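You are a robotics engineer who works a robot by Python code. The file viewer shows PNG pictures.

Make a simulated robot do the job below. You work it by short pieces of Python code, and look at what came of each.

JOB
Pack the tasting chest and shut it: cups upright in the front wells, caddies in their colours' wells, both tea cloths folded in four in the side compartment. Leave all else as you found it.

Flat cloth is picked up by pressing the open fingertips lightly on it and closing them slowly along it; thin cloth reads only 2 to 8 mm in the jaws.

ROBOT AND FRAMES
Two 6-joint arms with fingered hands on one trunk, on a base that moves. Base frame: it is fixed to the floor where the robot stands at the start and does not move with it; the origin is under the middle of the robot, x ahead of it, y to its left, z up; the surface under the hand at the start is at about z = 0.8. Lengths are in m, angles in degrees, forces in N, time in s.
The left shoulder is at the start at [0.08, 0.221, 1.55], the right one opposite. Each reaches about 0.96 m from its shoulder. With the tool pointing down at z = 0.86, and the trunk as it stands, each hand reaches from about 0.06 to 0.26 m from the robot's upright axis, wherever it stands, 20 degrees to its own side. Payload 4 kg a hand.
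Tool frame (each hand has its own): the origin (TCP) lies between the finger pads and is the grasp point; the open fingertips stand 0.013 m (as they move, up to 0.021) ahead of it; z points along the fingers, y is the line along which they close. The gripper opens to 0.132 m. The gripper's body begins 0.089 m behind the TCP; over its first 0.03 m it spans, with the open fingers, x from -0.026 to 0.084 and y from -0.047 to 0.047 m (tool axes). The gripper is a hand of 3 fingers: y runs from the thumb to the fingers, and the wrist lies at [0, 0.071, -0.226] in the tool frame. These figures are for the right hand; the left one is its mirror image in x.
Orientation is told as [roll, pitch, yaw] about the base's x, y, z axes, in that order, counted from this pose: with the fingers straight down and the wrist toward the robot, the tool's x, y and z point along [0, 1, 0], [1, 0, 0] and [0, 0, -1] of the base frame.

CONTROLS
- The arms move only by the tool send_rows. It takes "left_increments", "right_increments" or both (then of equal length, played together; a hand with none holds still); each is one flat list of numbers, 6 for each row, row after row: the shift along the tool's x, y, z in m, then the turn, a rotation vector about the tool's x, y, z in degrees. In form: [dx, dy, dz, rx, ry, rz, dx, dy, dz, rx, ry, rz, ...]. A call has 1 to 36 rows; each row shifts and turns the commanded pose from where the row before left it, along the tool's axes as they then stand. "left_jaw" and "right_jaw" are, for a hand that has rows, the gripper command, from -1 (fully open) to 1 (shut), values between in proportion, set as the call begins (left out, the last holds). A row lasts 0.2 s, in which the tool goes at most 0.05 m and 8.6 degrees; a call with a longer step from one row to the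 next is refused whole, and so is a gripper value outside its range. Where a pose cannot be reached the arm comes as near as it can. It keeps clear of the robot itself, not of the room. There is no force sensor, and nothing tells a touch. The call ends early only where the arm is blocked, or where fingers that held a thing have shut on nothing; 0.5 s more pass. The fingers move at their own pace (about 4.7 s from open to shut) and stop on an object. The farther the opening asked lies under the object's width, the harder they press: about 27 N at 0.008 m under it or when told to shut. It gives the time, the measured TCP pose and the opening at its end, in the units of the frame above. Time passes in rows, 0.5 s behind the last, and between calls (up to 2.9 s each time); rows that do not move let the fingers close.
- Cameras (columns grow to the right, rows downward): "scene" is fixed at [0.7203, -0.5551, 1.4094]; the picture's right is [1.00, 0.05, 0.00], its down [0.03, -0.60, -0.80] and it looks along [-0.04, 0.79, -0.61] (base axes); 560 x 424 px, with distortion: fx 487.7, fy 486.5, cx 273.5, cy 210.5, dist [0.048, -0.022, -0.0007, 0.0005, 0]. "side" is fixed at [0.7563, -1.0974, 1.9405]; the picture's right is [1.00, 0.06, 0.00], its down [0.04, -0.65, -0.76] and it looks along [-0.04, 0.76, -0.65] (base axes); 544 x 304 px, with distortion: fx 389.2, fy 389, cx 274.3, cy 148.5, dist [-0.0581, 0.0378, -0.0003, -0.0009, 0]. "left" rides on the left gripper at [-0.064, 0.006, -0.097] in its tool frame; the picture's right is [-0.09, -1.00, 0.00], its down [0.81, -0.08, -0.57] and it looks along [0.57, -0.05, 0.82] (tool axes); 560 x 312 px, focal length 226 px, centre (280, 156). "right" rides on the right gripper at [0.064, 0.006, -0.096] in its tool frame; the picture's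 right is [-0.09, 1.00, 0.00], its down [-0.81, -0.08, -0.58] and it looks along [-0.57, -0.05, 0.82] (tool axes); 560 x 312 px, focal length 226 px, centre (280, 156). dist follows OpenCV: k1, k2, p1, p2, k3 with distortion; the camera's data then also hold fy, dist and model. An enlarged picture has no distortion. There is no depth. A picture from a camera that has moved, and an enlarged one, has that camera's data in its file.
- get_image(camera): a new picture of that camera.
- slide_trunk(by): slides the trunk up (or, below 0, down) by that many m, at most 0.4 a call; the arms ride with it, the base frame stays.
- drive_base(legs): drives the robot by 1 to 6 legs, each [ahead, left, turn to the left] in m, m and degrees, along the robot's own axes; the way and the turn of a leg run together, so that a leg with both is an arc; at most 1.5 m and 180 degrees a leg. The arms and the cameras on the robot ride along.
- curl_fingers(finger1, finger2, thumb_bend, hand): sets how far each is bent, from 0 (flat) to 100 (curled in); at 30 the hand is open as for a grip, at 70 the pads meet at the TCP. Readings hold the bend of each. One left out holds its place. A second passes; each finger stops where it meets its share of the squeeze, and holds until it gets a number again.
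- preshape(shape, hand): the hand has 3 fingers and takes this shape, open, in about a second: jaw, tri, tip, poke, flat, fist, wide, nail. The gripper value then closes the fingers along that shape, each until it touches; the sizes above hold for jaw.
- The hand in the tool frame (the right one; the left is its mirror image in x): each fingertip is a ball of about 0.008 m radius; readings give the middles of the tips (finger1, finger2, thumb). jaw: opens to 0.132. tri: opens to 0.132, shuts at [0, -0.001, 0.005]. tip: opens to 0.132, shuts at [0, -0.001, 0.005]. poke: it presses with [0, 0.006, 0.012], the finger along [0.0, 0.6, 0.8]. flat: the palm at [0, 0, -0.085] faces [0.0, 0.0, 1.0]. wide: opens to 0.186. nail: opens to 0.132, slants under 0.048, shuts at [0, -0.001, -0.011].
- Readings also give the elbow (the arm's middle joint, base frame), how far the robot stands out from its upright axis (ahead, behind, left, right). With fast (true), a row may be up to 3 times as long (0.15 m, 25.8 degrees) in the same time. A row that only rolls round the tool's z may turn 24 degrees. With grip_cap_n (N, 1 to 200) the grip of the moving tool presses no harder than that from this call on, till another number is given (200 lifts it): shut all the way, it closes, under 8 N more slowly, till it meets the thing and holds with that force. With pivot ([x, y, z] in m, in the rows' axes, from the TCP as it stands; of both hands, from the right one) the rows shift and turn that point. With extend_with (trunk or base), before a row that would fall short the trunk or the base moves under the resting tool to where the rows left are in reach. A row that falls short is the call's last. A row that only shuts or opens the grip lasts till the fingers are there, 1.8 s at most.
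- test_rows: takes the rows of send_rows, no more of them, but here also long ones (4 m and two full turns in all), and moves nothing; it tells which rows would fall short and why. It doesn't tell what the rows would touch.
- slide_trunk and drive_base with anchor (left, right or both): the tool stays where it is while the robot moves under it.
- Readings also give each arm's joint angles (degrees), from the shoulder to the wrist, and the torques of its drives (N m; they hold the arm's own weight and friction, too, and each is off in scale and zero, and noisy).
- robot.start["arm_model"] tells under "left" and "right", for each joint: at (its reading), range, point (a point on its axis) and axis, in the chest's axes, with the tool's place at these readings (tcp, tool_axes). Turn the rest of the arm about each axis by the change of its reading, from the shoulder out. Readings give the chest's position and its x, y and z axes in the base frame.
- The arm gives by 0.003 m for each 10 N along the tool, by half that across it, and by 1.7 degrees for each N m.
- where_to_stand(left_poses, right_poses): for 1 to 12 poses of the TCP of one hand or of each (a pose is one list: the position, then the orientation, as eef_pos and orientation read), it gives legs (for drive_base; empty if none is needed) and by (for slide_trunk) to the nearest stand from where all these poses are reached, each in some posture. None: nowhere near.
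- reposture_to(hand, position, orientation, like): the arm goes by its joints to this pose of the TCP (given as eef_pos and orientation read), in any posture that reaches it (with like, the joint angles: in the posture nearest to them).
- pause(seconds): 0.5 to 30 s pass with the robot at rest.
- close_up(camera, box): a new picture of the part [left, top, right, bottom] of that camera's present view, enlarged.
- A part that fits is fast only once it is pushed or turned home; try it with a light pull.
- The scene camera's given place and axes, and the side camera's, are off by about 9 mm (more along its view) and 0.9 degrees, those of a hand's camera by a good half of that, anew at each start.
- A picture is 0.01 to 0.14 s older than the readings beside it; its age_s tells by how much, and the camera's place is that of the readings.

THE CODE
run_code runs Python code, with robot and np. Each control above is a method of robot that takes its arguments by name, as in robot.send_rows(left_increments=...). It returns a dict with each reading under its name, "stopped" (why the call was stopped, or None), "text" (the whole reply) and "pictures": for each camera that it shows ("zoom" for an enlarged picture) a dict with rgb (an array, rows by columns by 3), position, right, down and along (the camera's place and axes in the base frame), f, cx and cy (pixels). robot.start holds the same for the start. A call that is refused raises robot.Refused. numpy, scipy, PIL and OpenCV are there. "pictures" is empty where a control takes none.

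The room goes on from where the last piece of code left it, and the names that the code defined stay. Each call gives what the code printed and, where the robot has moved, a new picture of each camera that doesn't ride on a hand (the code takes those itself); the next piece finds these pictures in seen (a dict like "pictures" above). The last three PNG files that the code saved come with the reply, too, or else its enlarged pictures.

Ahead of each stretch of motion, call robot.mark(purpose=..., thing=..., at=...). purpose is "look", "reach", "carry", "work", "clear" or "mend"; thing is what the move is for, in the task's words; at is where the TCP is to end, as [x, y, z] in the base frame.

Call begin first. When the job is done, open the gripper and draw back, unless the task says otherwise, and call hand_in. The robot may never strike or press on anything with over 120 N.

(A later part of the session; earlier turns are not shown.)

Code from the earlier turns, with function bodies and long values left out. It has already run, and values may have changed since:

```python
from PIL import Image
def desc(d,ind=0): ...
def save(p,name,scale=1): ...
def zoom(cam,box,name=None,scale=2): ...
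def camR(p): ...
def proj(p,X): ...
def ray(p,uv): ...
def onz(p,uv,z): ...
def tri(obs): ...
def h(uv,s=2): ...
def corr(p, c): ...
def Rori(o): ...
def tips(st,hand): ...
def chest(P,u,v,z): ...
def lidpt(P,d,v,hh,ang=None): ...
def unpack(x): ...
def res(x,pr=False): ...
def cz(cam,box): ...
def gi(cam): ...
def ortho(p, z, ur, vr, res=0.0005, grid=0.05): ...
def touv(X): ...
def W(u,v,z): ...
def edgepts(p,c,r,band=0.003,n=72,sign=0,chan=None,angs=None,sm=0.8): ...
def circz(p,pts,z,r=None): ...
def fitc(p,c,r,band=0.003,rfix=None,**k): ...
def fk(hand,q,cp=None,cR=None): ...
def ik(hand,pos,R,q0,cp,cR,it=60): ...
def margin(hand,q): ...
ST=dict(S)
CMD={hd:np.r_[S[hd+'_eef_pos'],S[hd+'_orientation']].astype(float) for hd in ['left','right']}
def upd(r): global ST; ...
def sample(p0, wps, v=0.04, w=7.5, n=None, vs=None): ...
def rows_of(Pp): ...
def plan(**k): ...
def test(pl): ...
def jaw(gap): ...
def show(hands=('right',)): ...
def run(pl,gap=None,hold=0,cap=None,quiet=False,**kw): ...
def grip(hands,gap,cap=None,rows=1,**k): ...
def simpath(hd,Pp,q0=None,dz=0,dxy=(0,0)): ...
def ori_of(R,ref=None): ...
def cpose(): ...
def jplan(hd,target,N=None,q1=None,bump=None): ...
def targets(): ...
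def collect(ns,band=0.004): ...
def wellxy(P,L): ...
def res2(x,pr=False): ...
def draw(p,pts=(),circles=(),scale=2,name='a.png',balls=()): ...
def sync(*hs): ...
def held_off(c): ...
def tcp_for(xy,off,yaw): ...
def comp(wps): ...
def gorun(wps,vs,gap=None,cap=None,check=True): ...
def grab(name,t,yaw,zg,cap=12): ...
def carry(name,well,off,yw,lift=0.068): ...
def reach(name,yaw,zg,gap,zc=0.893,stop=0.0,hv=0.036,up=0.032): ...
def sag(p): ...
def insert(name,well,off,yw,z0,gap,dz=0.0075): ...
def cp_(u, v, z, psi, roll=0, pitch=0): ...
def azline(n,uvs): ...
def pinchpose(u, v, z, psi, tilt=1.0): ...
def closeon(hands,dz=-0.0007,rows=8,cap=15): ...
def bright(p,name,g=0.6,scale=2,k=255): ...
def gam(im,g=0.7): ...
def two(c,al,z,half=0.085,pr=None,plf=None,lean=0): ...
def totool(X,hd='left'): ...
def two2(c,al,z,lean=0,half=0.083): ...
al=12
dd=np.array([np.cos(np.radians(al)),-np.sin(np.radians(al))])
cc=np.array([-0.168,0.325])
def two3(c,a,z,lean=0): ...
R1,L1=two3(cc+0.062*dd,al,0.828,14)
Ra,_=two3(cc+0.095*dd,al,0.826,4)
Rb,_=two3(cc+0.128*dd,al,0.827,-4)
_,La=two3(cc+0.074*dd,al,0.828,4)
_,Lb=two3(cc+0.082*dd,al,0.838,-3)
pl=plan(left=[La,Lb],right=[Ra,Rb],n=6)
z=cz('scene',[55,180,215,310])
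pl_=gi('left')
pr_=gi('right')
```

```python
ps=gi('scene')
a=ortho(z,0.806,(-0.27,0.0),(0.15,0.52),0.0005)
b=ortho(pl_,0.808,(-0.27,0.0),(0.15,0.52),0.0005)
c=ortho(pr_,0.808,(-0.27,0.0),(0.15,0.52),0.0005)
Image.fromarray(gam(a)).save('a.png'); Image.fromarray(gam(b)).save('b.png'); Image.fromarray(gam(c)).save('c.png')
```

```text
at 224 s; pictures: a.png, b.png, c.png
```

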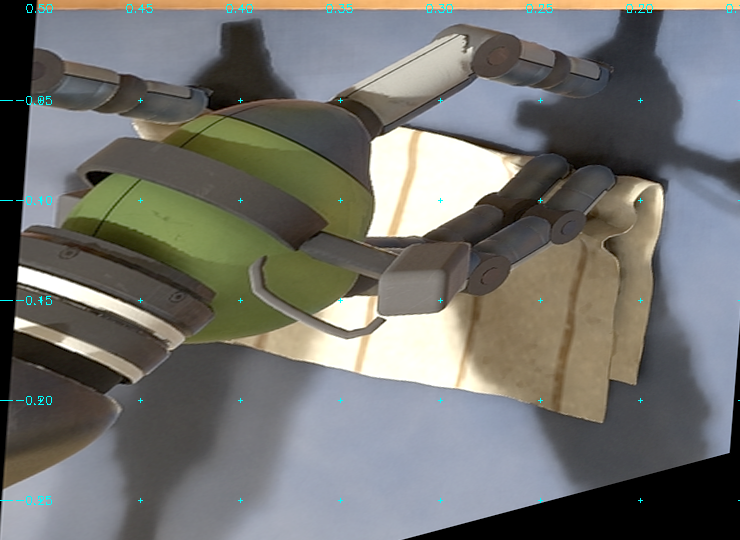

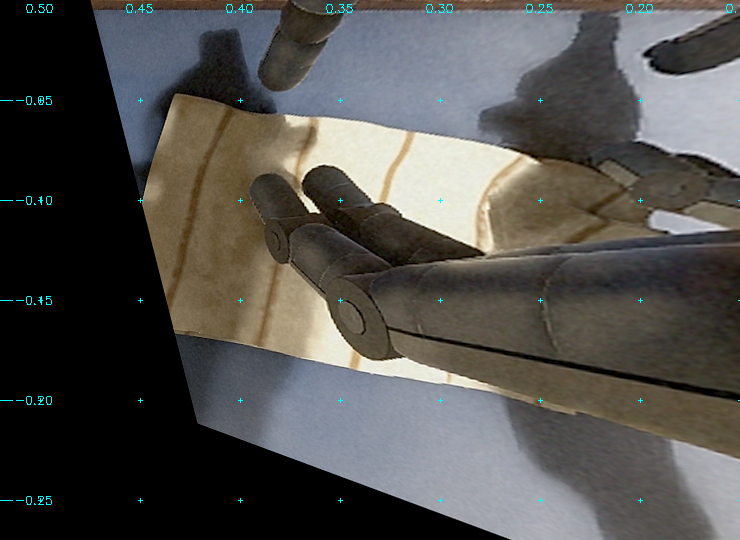

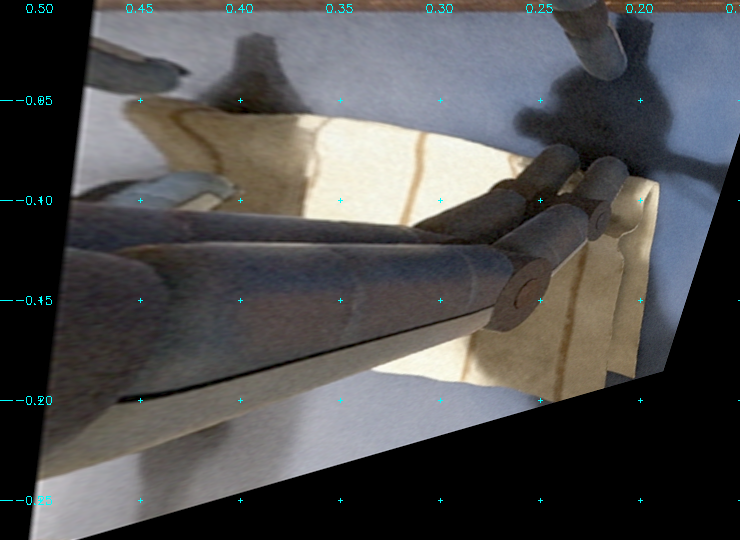

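```python
print(ST['chest position'],ST['chest axes'])
Hl=pinchpose(-0.124,0.320,0.86,-101,0.2)
wl=[cp_(-0.078,0.388,0.866,-160,0,0),cp_(-0.105,0.35,0.874,-125,0,0),Hl]
wr=[cp_(-0.066,0.20,0.872,166,0,-2),cp_(-0.10,0.06,0.925,160,0,0),cp_(-0.125,-0.12,0.93,152)]
pl=plan(left=wl,right=wr)
print(len(pl['left']),test(pl))
def wr_(p): return p[:3]+Rori(p[3:])@np.array([0,0.071,-0.226])
print(np.round([np.linalg.norm(wr_(a)-wr_(b)) for a,b in zip(pl['left'],pl['right'])],3))
print(simpath('right',pl['right']).round(0)); print(simpath('left',pl['left']).round(0))
```

```text
[0.0024, 0.0008, 1.4894] [[1.0, 0.0, -0.0016], [0.0, 1.0, -0.0005], [0.0016, 0.0005, 1.0]]
12 every row is in reach
left fingertips at the last pose, as now bent (base frame): [[0.415, 0.096, 0.854], [0.439, 0.094, 0.854], [0.43, 0.144, 0.855]]
right fingertips at the last pose, as now bent (base frame): [[0.46, -0.32, 0.926], [0.468, -0.298, 0.926], [0.51, -0.326, 0.927]]
[0.148 0.148 0.154 0.171 0.194 0.218 0.239 0.259 0.281 0.305 0.331 0.349]
[[ -36.    8.    0.   75.  -35.  -53. -125.   47.    0.]
 [ -35.    7.    0.   81.  -31.  -57. -129.   43.    0.]
 [ -33.    5.    0.   88.  -28.  -62. -133.   39.    0.]
 [ -30.    3.    0.   94.  -26.  -65. -137.   35.    0.]
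 [ -26.    0.    0.  100.  -24.  -67. -142.   30.    0.]
 [ -21.   -2.    0.  104.  -21.  -68. -146.   26.    0.]
 [ -15.   -4.    0.  106.  -19.  -67. -150.   22.    0.]
 [ -10.   -5.    0.  108.  -16.  -66. -155.   17.    0.]
 [  -4.   -5.    0.  109.  -14.  -66. -159.   13.    0.]
 [   2.   -5.    0.  109.  -11.  -65. -163.    9.    0.]
 [   8.   -5.    0.  108.   -8.  -64. -168.    4.    0.]
 [  12.   -4.    0.  107.   -6.  -64. -171.    1.    0.]]
[[  -8.   -9.    0.   96.  -21.  -49. -147.   25.    0.]
 [  -9.   -8.    0.   98.  -23.  -55. -143.   29.    0.]
 [ -10.   -8.    0.  100.  -26.  -62. -136.   36.    0.]
 [ -12.   -7.    0.  100.  -31.  -67. -128.   44.    0.]
 [ -15.   -7.    0.  100.  -34.  -72. -120.   43.    0.]
 [ -17.   -6.    0.  100.  -37.  -77. -112.   38.    0.]
 [ -19.   -5.    0.   99.  -38.  -83. -105.   32.    0.]
 [ -21.   -4.    0.   98.  -40.  -89.  -98.   26.    0.]
 [ -23.   -2.    0.   96.  -40.  -94.  -91.   21.    0.]
 [ -24.   -1.    0.   94.  -40.  -99.  -85.   16.    0.]
 [ -25.    0.    0.   92.  -39. -103.  -77.   12.    0.]
 [ -26.    1.    0.   90.  -38. -106.  -73.    9.    0.]]
at 224 s; pictures: scene, side
```

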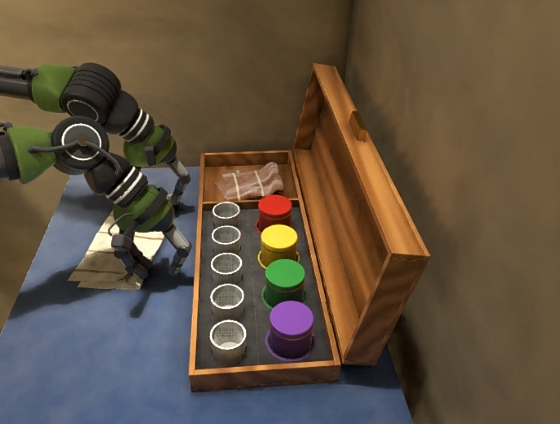

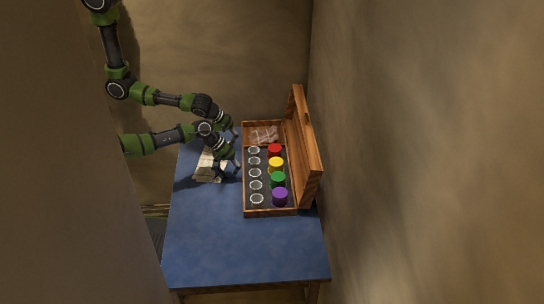

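```python
wr=[cp_(-0.068,0.20,0.875,166,0,-2),cp_(-0.10,0.06,0.925,157,0,0),cp_(-0.125,-0.12,0.93,145)]
pl=plan(left=wl,right=wr)
t=test(pl); assert t.startswith('every'),t
robot.mark(purpose='reach',thing='white tea cloth',at=[float(x) for x in Hl[:3]])
r=run(pl,gap={'left':0.06,'right':0.132})
z=cz('scene',[55,180,215,310]); bright(z,'z.png',0.7)
pl_=gi('left'); bright(pl_,'l.png',0.7)
a=ortho(z,0.806,(-0.27,0.0),(0.15,0.52),0.0005)
b=ortho(pl_,0.807,(-0.27,0.0),(0.15,0.52),0.0005)
Image.fromarray(gam(np.vstack([a,b]))).save('a.png')
```

```text
left t 227.5 [0.4285, 0.1189, 0.8596] [0.1, 0.2, -93.0] err mm [-0.4 -0.9 -0.4] [ 0.4 -0.1  0.1] gap 0.0595 q [-26.8, 0.4, 0.0, 91.1, -38.0, -106.1, -72.3] chest z 1.4894 stopped None
right t 227.5 [0.487, -0.3166, 0.9314] [0.2, 0.1, 153.1] err mm [-1.1 -0.4  1.4] [-0.2  0.   0.2] gap 0.1308 q [10.4, -4.8, 0.0, 108.7, -11.8, -65.4, -162.3] chest z 1.4894 stopped None
at 228 s; pictures: scene, side, z.png, l.png, a.png
```

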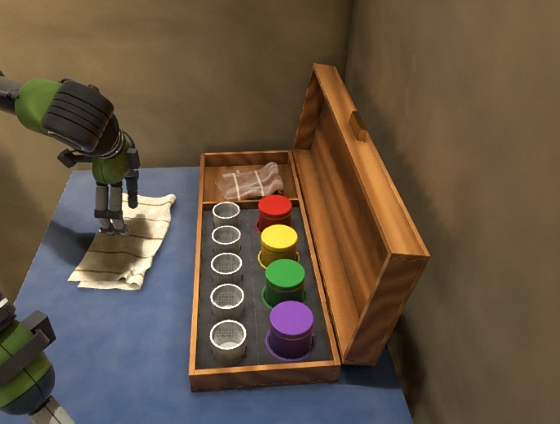

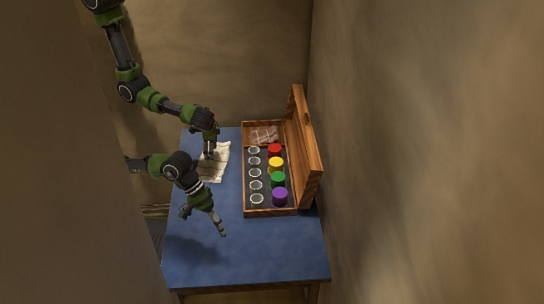

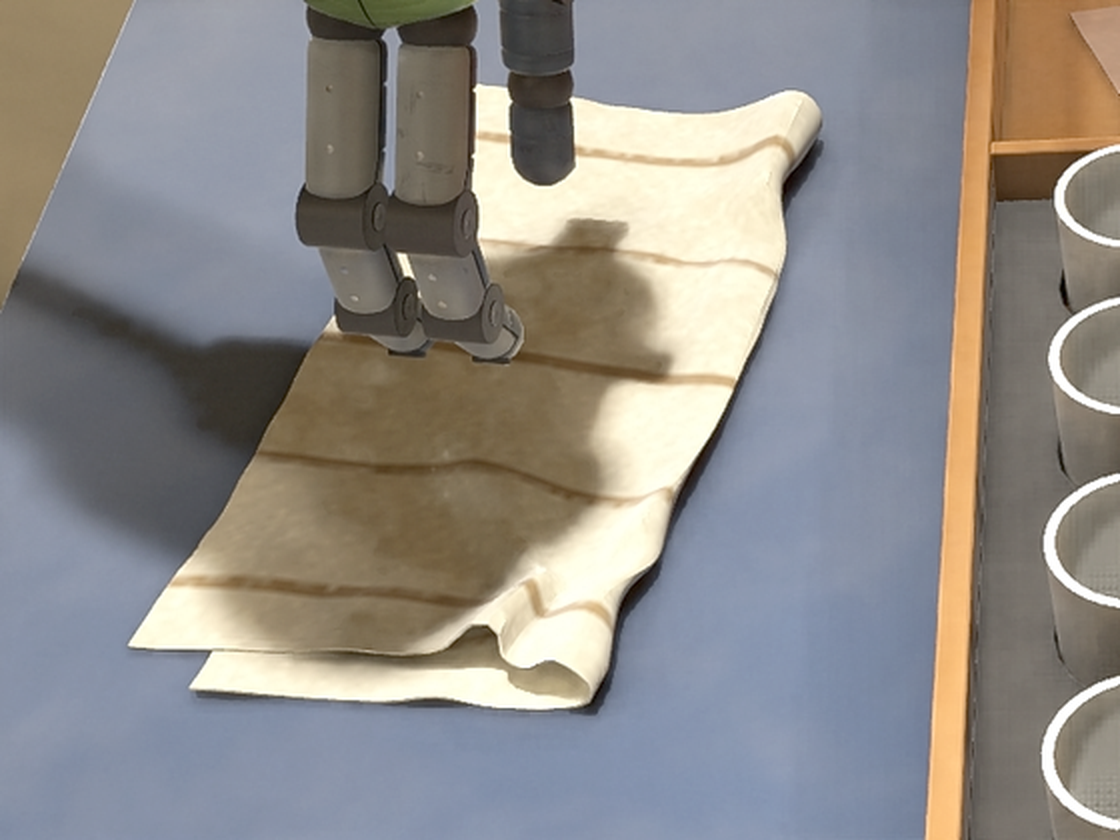

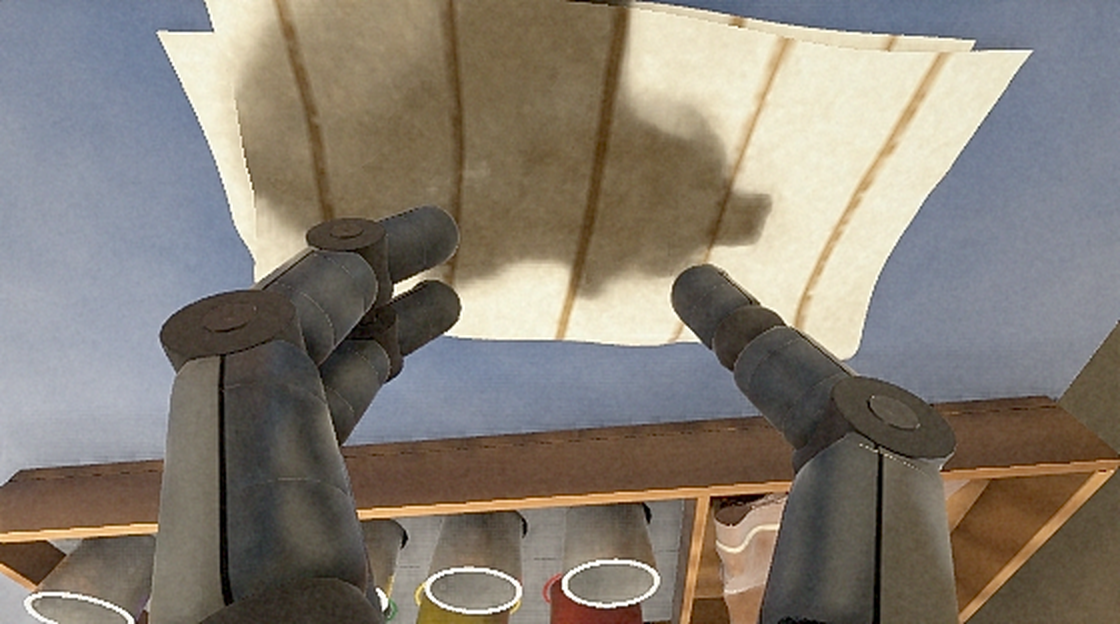

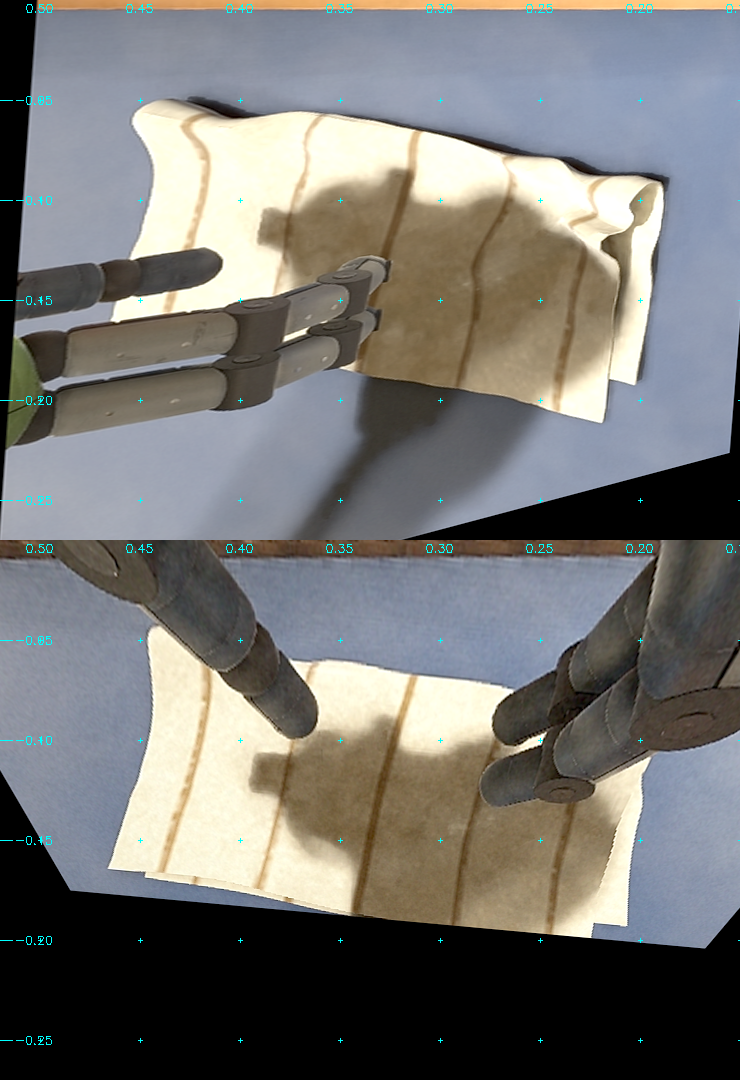

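```python
G2=pinchpose(-0.124,0.322,0.8118,-98.5,0.2)
robot.mark(purpose='reach',thing='white tea cloth',at=[float(x) for x in G2[:3]])
pl=plan(left=[pinchpose(-0.124,0.322,0.826,-98.5,0.2),G2],vs=[0.02,0.006])
print(len(pl['left'])); t=test(pl); assert t.startswith('every'),t
r=run(pl)
robot.mark(purpose='work',thing='white tea cloth',at=[float(x) for x in G2[:3]])
r=closeon(['left'],dz=-0.0003,rows=10,cap=20)
z=cz('scene',[55,180,215,310]); bright(z,'z.png',0.7)
pl_=gi('left'); bright(pl_,'l.png',0.7)
```

```text
6
left t 229.2 [0.4282, 0.1206, 0.8148] [0.0, 0.2, -90.6] err mm [-0.4 -1.1  3. ] [ 0.4 -0.   0. ] gap 0.0601 q [-26.3, 1.9, 0.0, 81.7, -36.3, -101.1, -65.9] chest z 1.4895 stopped None
left t 232.8 [0.4284, 0.1207, 0.8126] [0.0, 0.0, -90.6] err mm [-0.2 -1.   1.1] [ 0.2 -0.   0. ] gap 0.0096 q [-26.2, 1.9, 0.0, 81.5, -36.2, -100.7, -65.8] chest z 1.4894 stopped None
at 233 s; pictures: scene, side, z.png, l.png
```

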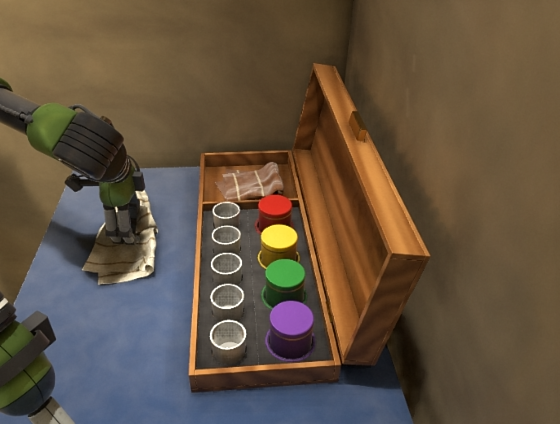

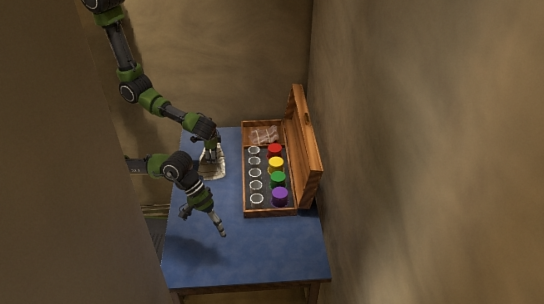

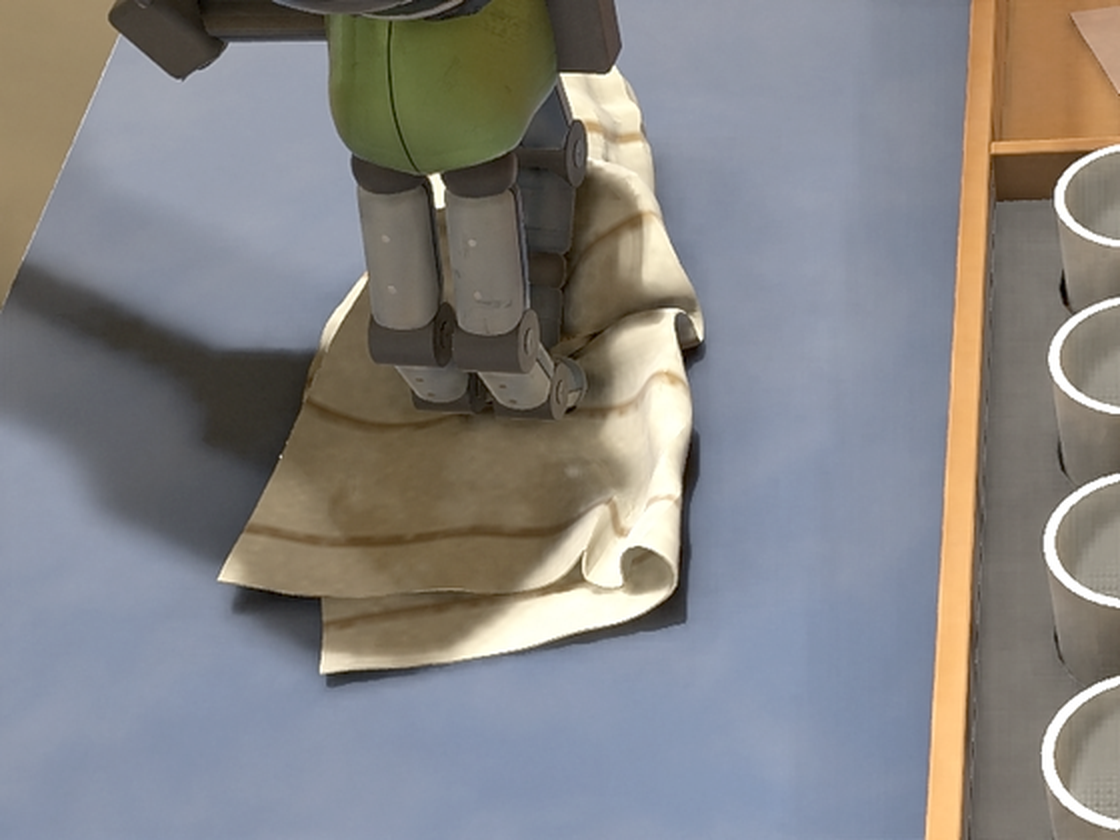

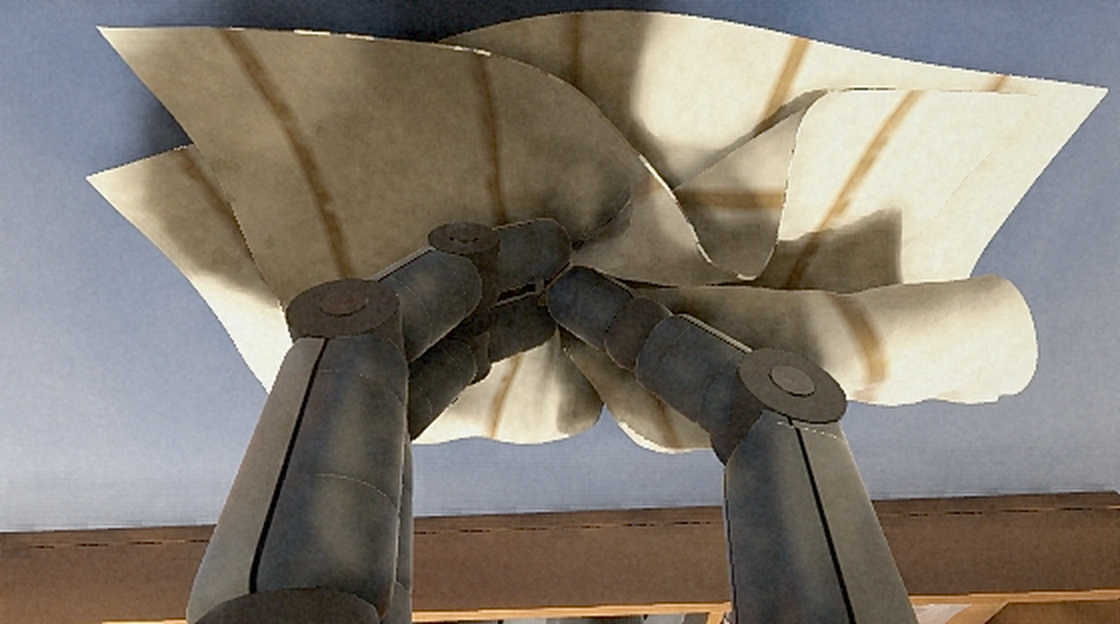

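```python
print({k:v for k,v in ST.items() if k.startswith('left')})
z1=cz('left',[200,60,420,230]); bright(z1,'z1.png',0.55)
z2=cz('side',[185,125,245,190]); bright(z2,'z2.png',0.7)
z3=cz('scene',[80,185,170,290]); bright(z3,'z3.png',0.7)
```

```text
{'left_eef_pos': [0.4284, 0.1207, 0.8126], 'left_orientation': [0.0, 0.0, -90.6], 'left_finger_gap': 0.0096, 'left_shape': 'jaw', 'left_bend': [71.0, 70.0, 81.0], 'left_fingertips': [[-0.0116, 0.0083, 0.0032], [0.012, 0.0092, 0.0029], [-0.0001, -0.0028, -0.0013]], 'left_joint angles': [-26.2, 1.9, 0.0, 81.5, -36.2, -100.7, -65.8], 'left_joint torques': [0.53, 7.15, 1.43, 6.24, -0.59, 0.07, 0.33], 'left_elbow': [0.125, 0.199, 1.116], "left joints allow a turn about the tool's z of": [100.0, -30.0]}
at 233 s; pictures: z1.png, z2.png, z3.png
```

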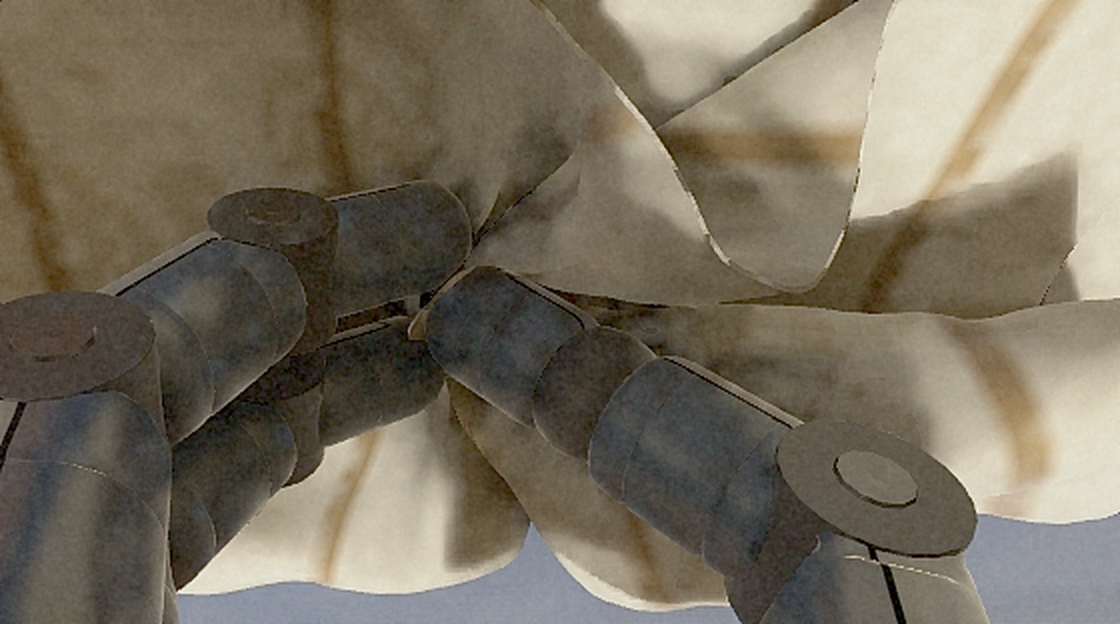

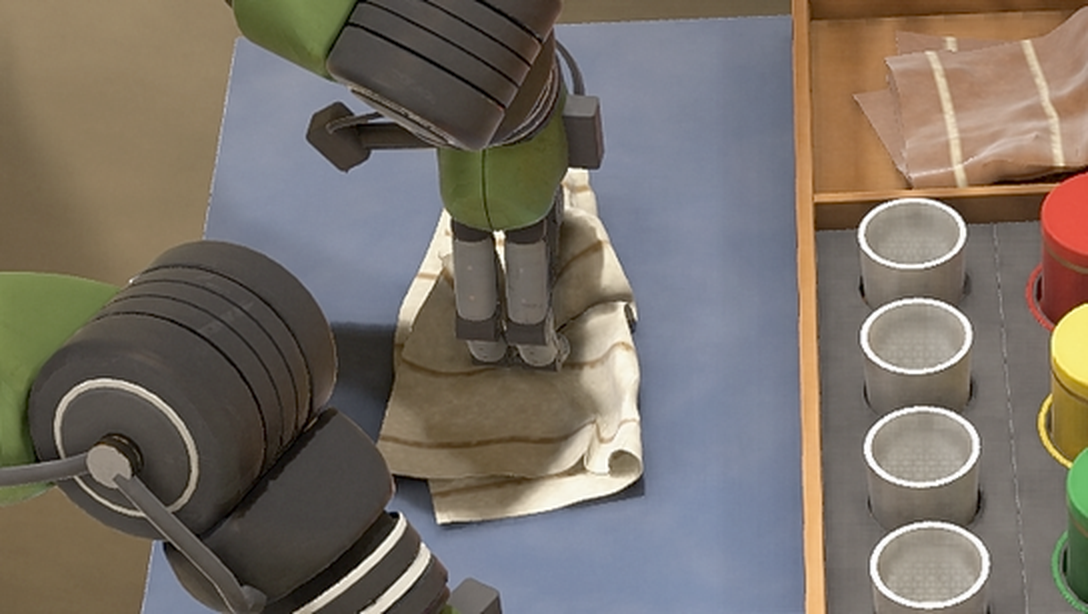

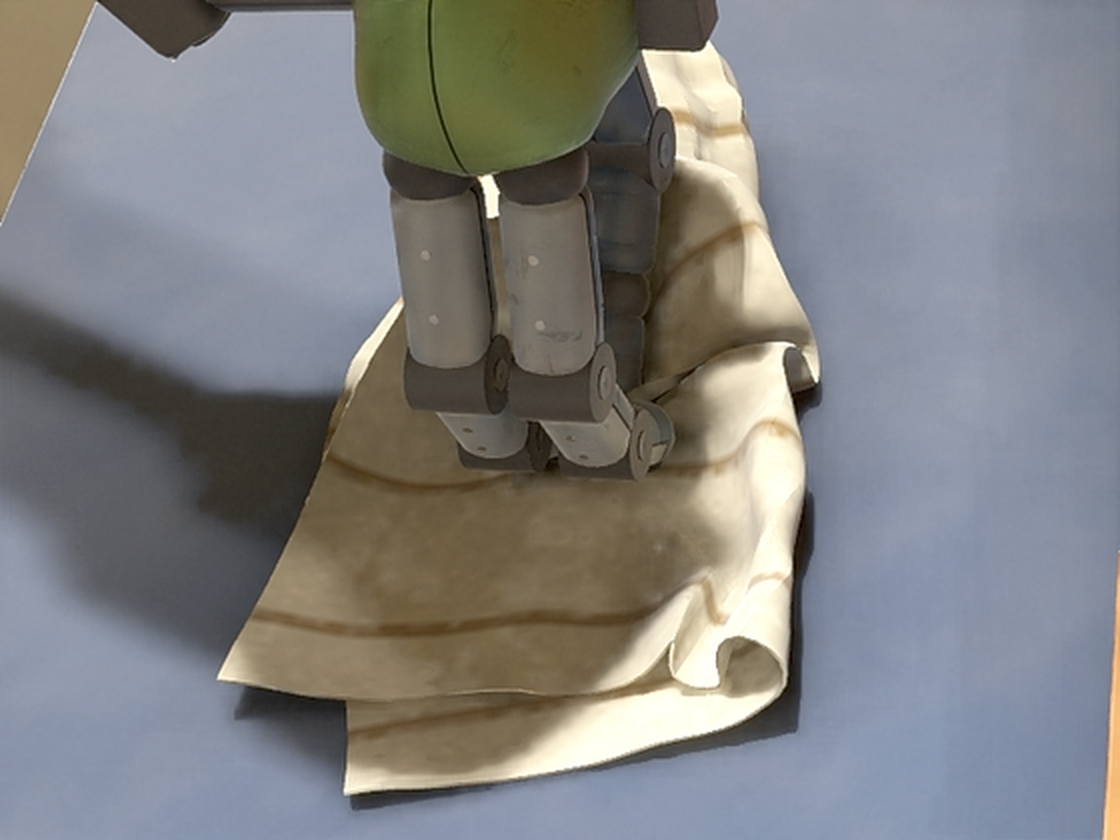

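```python
robot.mark(purpose='mend',thing='white tea cloth',at=[float(x) for x in CMD['left'][:3]])
a=CMD['left'].copy(); b=a.copy(); b[2]=0.8125
r=run({'left':np.array([a]+[b]*5)},gap=0.066)
print(ST['left_fingertips'],ST['left_bend'])
z=cz('scene',[55,180,215,310]); bright(z,'z.png',0.7)
pl_=gi('left'); bright(pl_,'l.png',0.7)
```

```text
left t 235.1 [0.4287, 0.1203, 0.8142] [0.1, -0.1, -90.6] err mm [ 0.1 -1.4  1.7] [ 0.1 -0.1  0. ] gap 0.0322 q [-26.1, 1.8, 0.0, 81.8, -36.1, -100.8, -65.9] chest z 1.4894 stopped None
[[-0.0112, 0.0201, 0.0042], [0.0125, 0.0222, 0.0039], [-0.0003, -0.024, 0.0032]] [63.0, 62.0, 60.0]
at 235 s; pictures: scene, side, z.png, l.png
```

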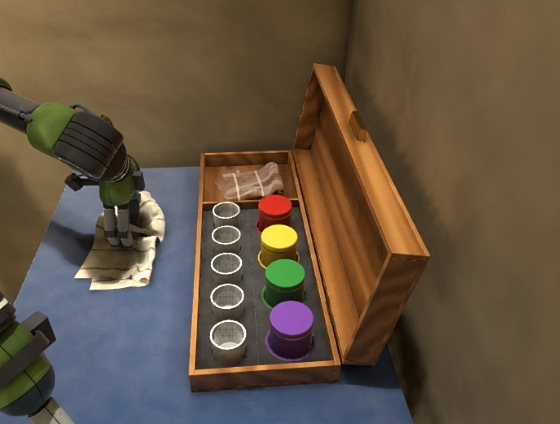

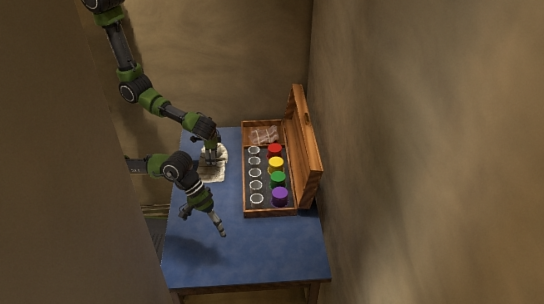

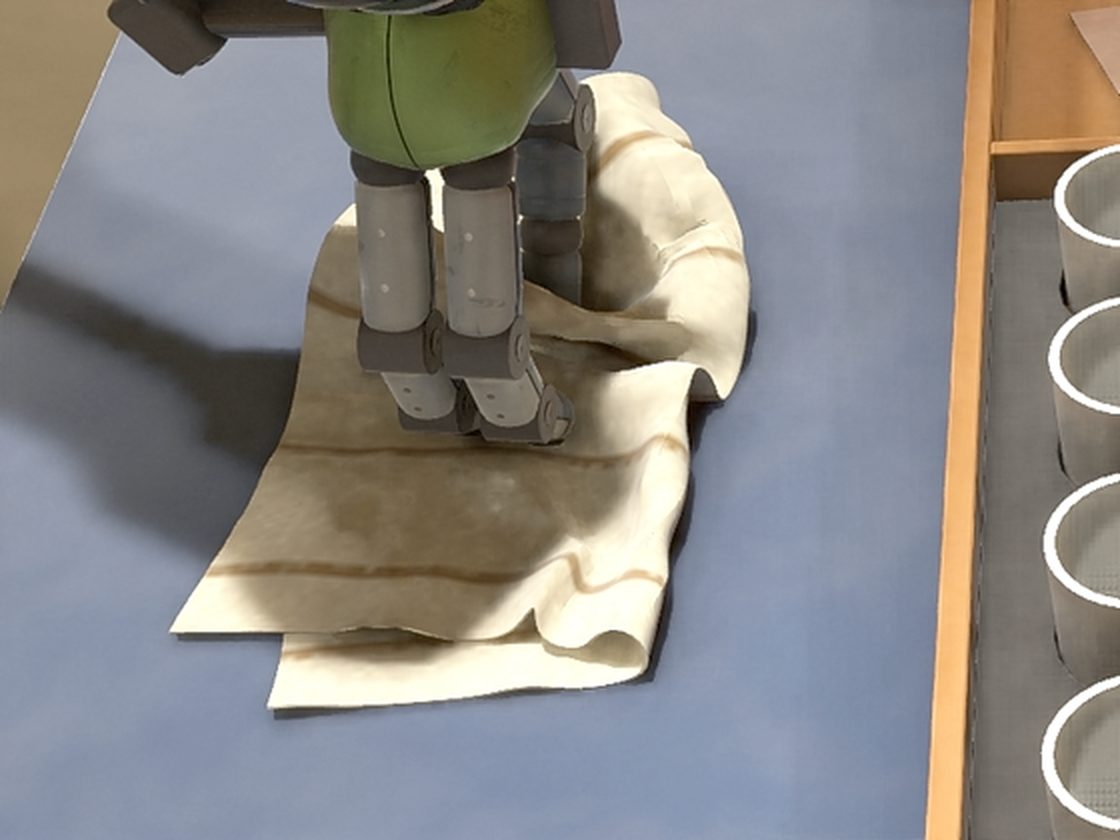

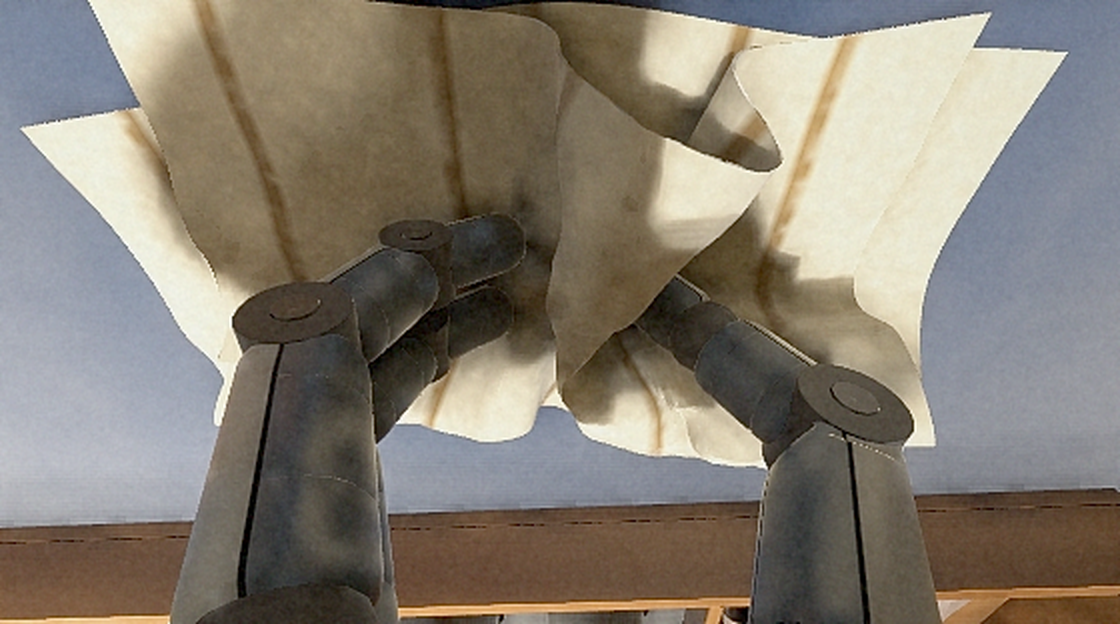

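```python
z=cz('scene',[55,180,215,310]); bright(z,'z.png',0.7)
pl_=gi('left'); bright(pl_,'l.png',0.7)
a=ortho(z,0.806,(-0.27,0.0),(0.15,0.52),0.0005)
b=ortho(pl_,0.805,(-0.27,0.0),(0.15,0.52),0.0005)
Image.fromarray(gam(np.vstack([a,b]))).save('a.png')
show(['left']); print(ST['left_fingertips'])
```

```text
left t 235.1 [0.4287, 0.1203, 0.8142] [0.1, -0.1, -90.6] err mm [ 0.1 -1.4  1.7] [ 0.1 -0.1  0. ] gap 0.0322 q [-26.1, 1.8, 0.0, 81.8, -36.1, -100.8, -65.9] chest z 1.4894 stopped None
[[-0.0112, 0.0201, 0.0042], [0.0125, 0.0222, 0.0039], [-0.0003, -0.024, 0.0032]]
at 235 s; pictures: z.png, l.png, a.png
```

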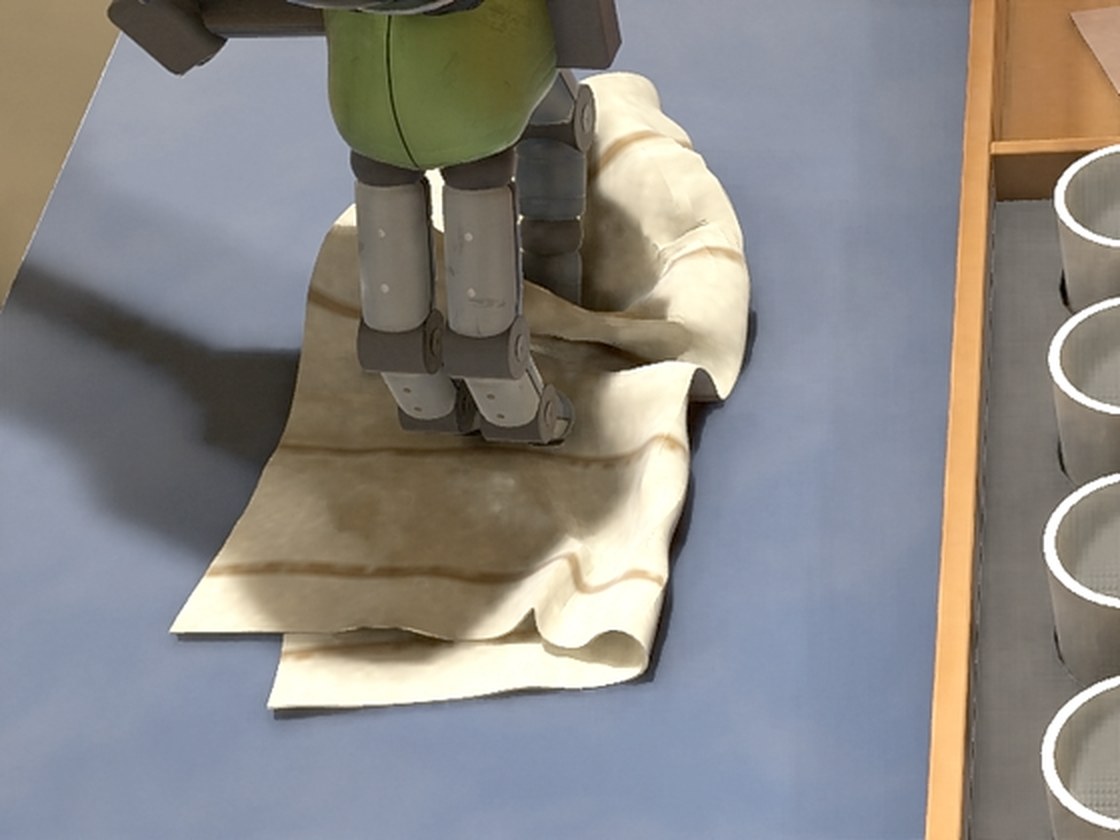

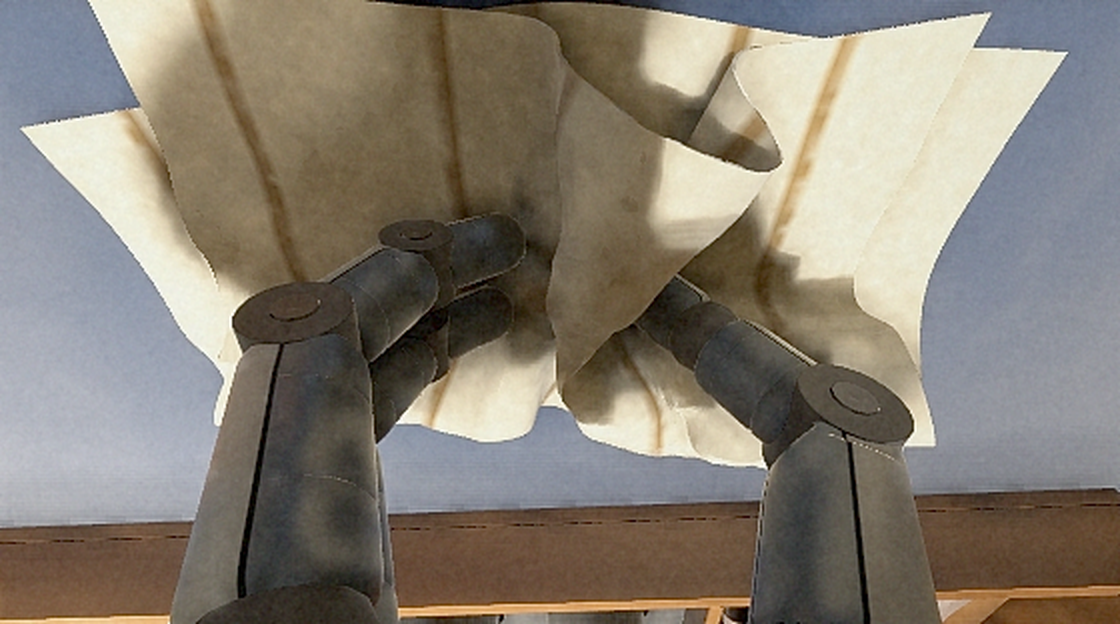

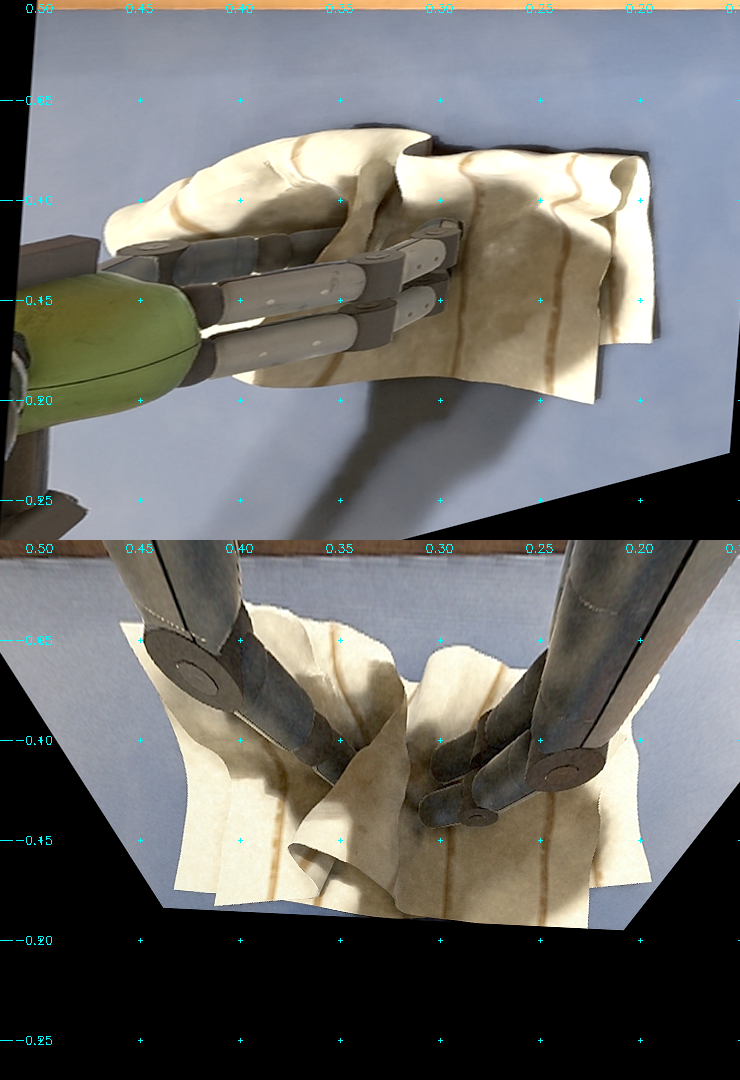

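```python
def q(px,zz=0.803,p=None): return touv(onz(z if p is None else p,h(np.array(px,float)),zz))
S={'init':dict(t=(128,647),b=(190,688),f=(590,705)),'closed':dict(t=(220,578),b=(322,672),f=(672,600)),'half':dict(t=(170,632),b=(268,707),f=(645,672))}
D={k:{n:np.array(q(px)).ravel()[:2] for n,px in v.items()} for k,v in S.items()}
for k in D: print(k,{n:x.round(3) for n,x in D[k].items()})
def rigid(a0,b0,a1,b1,x):
    c=lambda p:complex(p[0],p[1]); r=(c(b1)-c(a1))/(c(b0)-c(a0)); s=abs(r); r/=s
    m0=(c(a0)+c(b0))/2; m1=(c(a1)+c(b1))/2; y=m1+r*(c(x)-m0); return np.round([y.real-x[0],y.imag-x[1]],4),round(np.degrees(np.angle(r)),1),round(s,2)
for k in ['closed','half']:
    print(k,'bottom',rigid(D['init']['b'],D['init']['f'],D[k]['b'],D[k]['f'],(-0.13,0.284)),'top',rigid(D['init']['t'],D['init']['f'],D[k]['t'],D[k]['f'],(-0.13,0.284)))
```

```text
init {'t': array([-0.212,  0.222]), 'b': array([-0.193,  0.206]), 'f': array([-0.091,  0.192])}
closed {'t': array([-0.194,  0.246]), 'b': array([-0.161,  0.209]), 'f': array([-0.075,  0.228])}
half {'t': array([-0.203,  0.226]), 'b': array([-0.172,  0.197]), 'f': array([-0.079,  0.202])}
closed bottom (array([-0.0059,  0.0186]), np.float64(20.4), 0.86) top (array([0.0098, 0.0319]), np.float64(5.5), 0.97)
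half bottom (array([0.0007, 0.0019]), np.float64(10.8), 0.91) top (array([0.0071, 0.0086]), np.float64(2.9), 1.01)
at 235 s; pictures: none, as the robot has not moved
```

```python
a=CMD['left'].copy(); b=a.copy(); b[2]=0.8130
r=run({'left':np.array([a]+[b]*7)},gap=0.074)
print(ST['left_fingertips'],ST['left_bend'])
z=cz('scene',[55,180,215,310]); bright(z,'z.png',0.7)
pl_=gi('left'); bright(pl_,'l.png',0.7)
a=ortho(z,0.806,(-0.27,0.0),(0.15,0.52),0.0005)
b=ortho(pl_,0.805,(-0.27,0.0),(0.15,0.52),0.0005)
Image.fromarray(gam(np.vstack([a,b]))).save('a.png')
```

```text
left t 237.4 [0.4288, 0.1203, 0.8143] [0.1, -0.1, -90.6] err mm [ 0.2 -1.4  1.3] [ 0.1 -0.1  0. ] gap 0.0366 q [-26.1, 1.8, 0.0, 81.9, -36.1, -100.8, -65.9] chest z 1.4894 stopped None
[[-0.0117, 0.024, 0.0043], [0.0117, 0.0248, 0.005], [-0.0003, -0.0247, 0.0033]] [60.0, 60.0, 59.0]
at 238 s; pictures: scene, side, z.png, l.png, a.png
```

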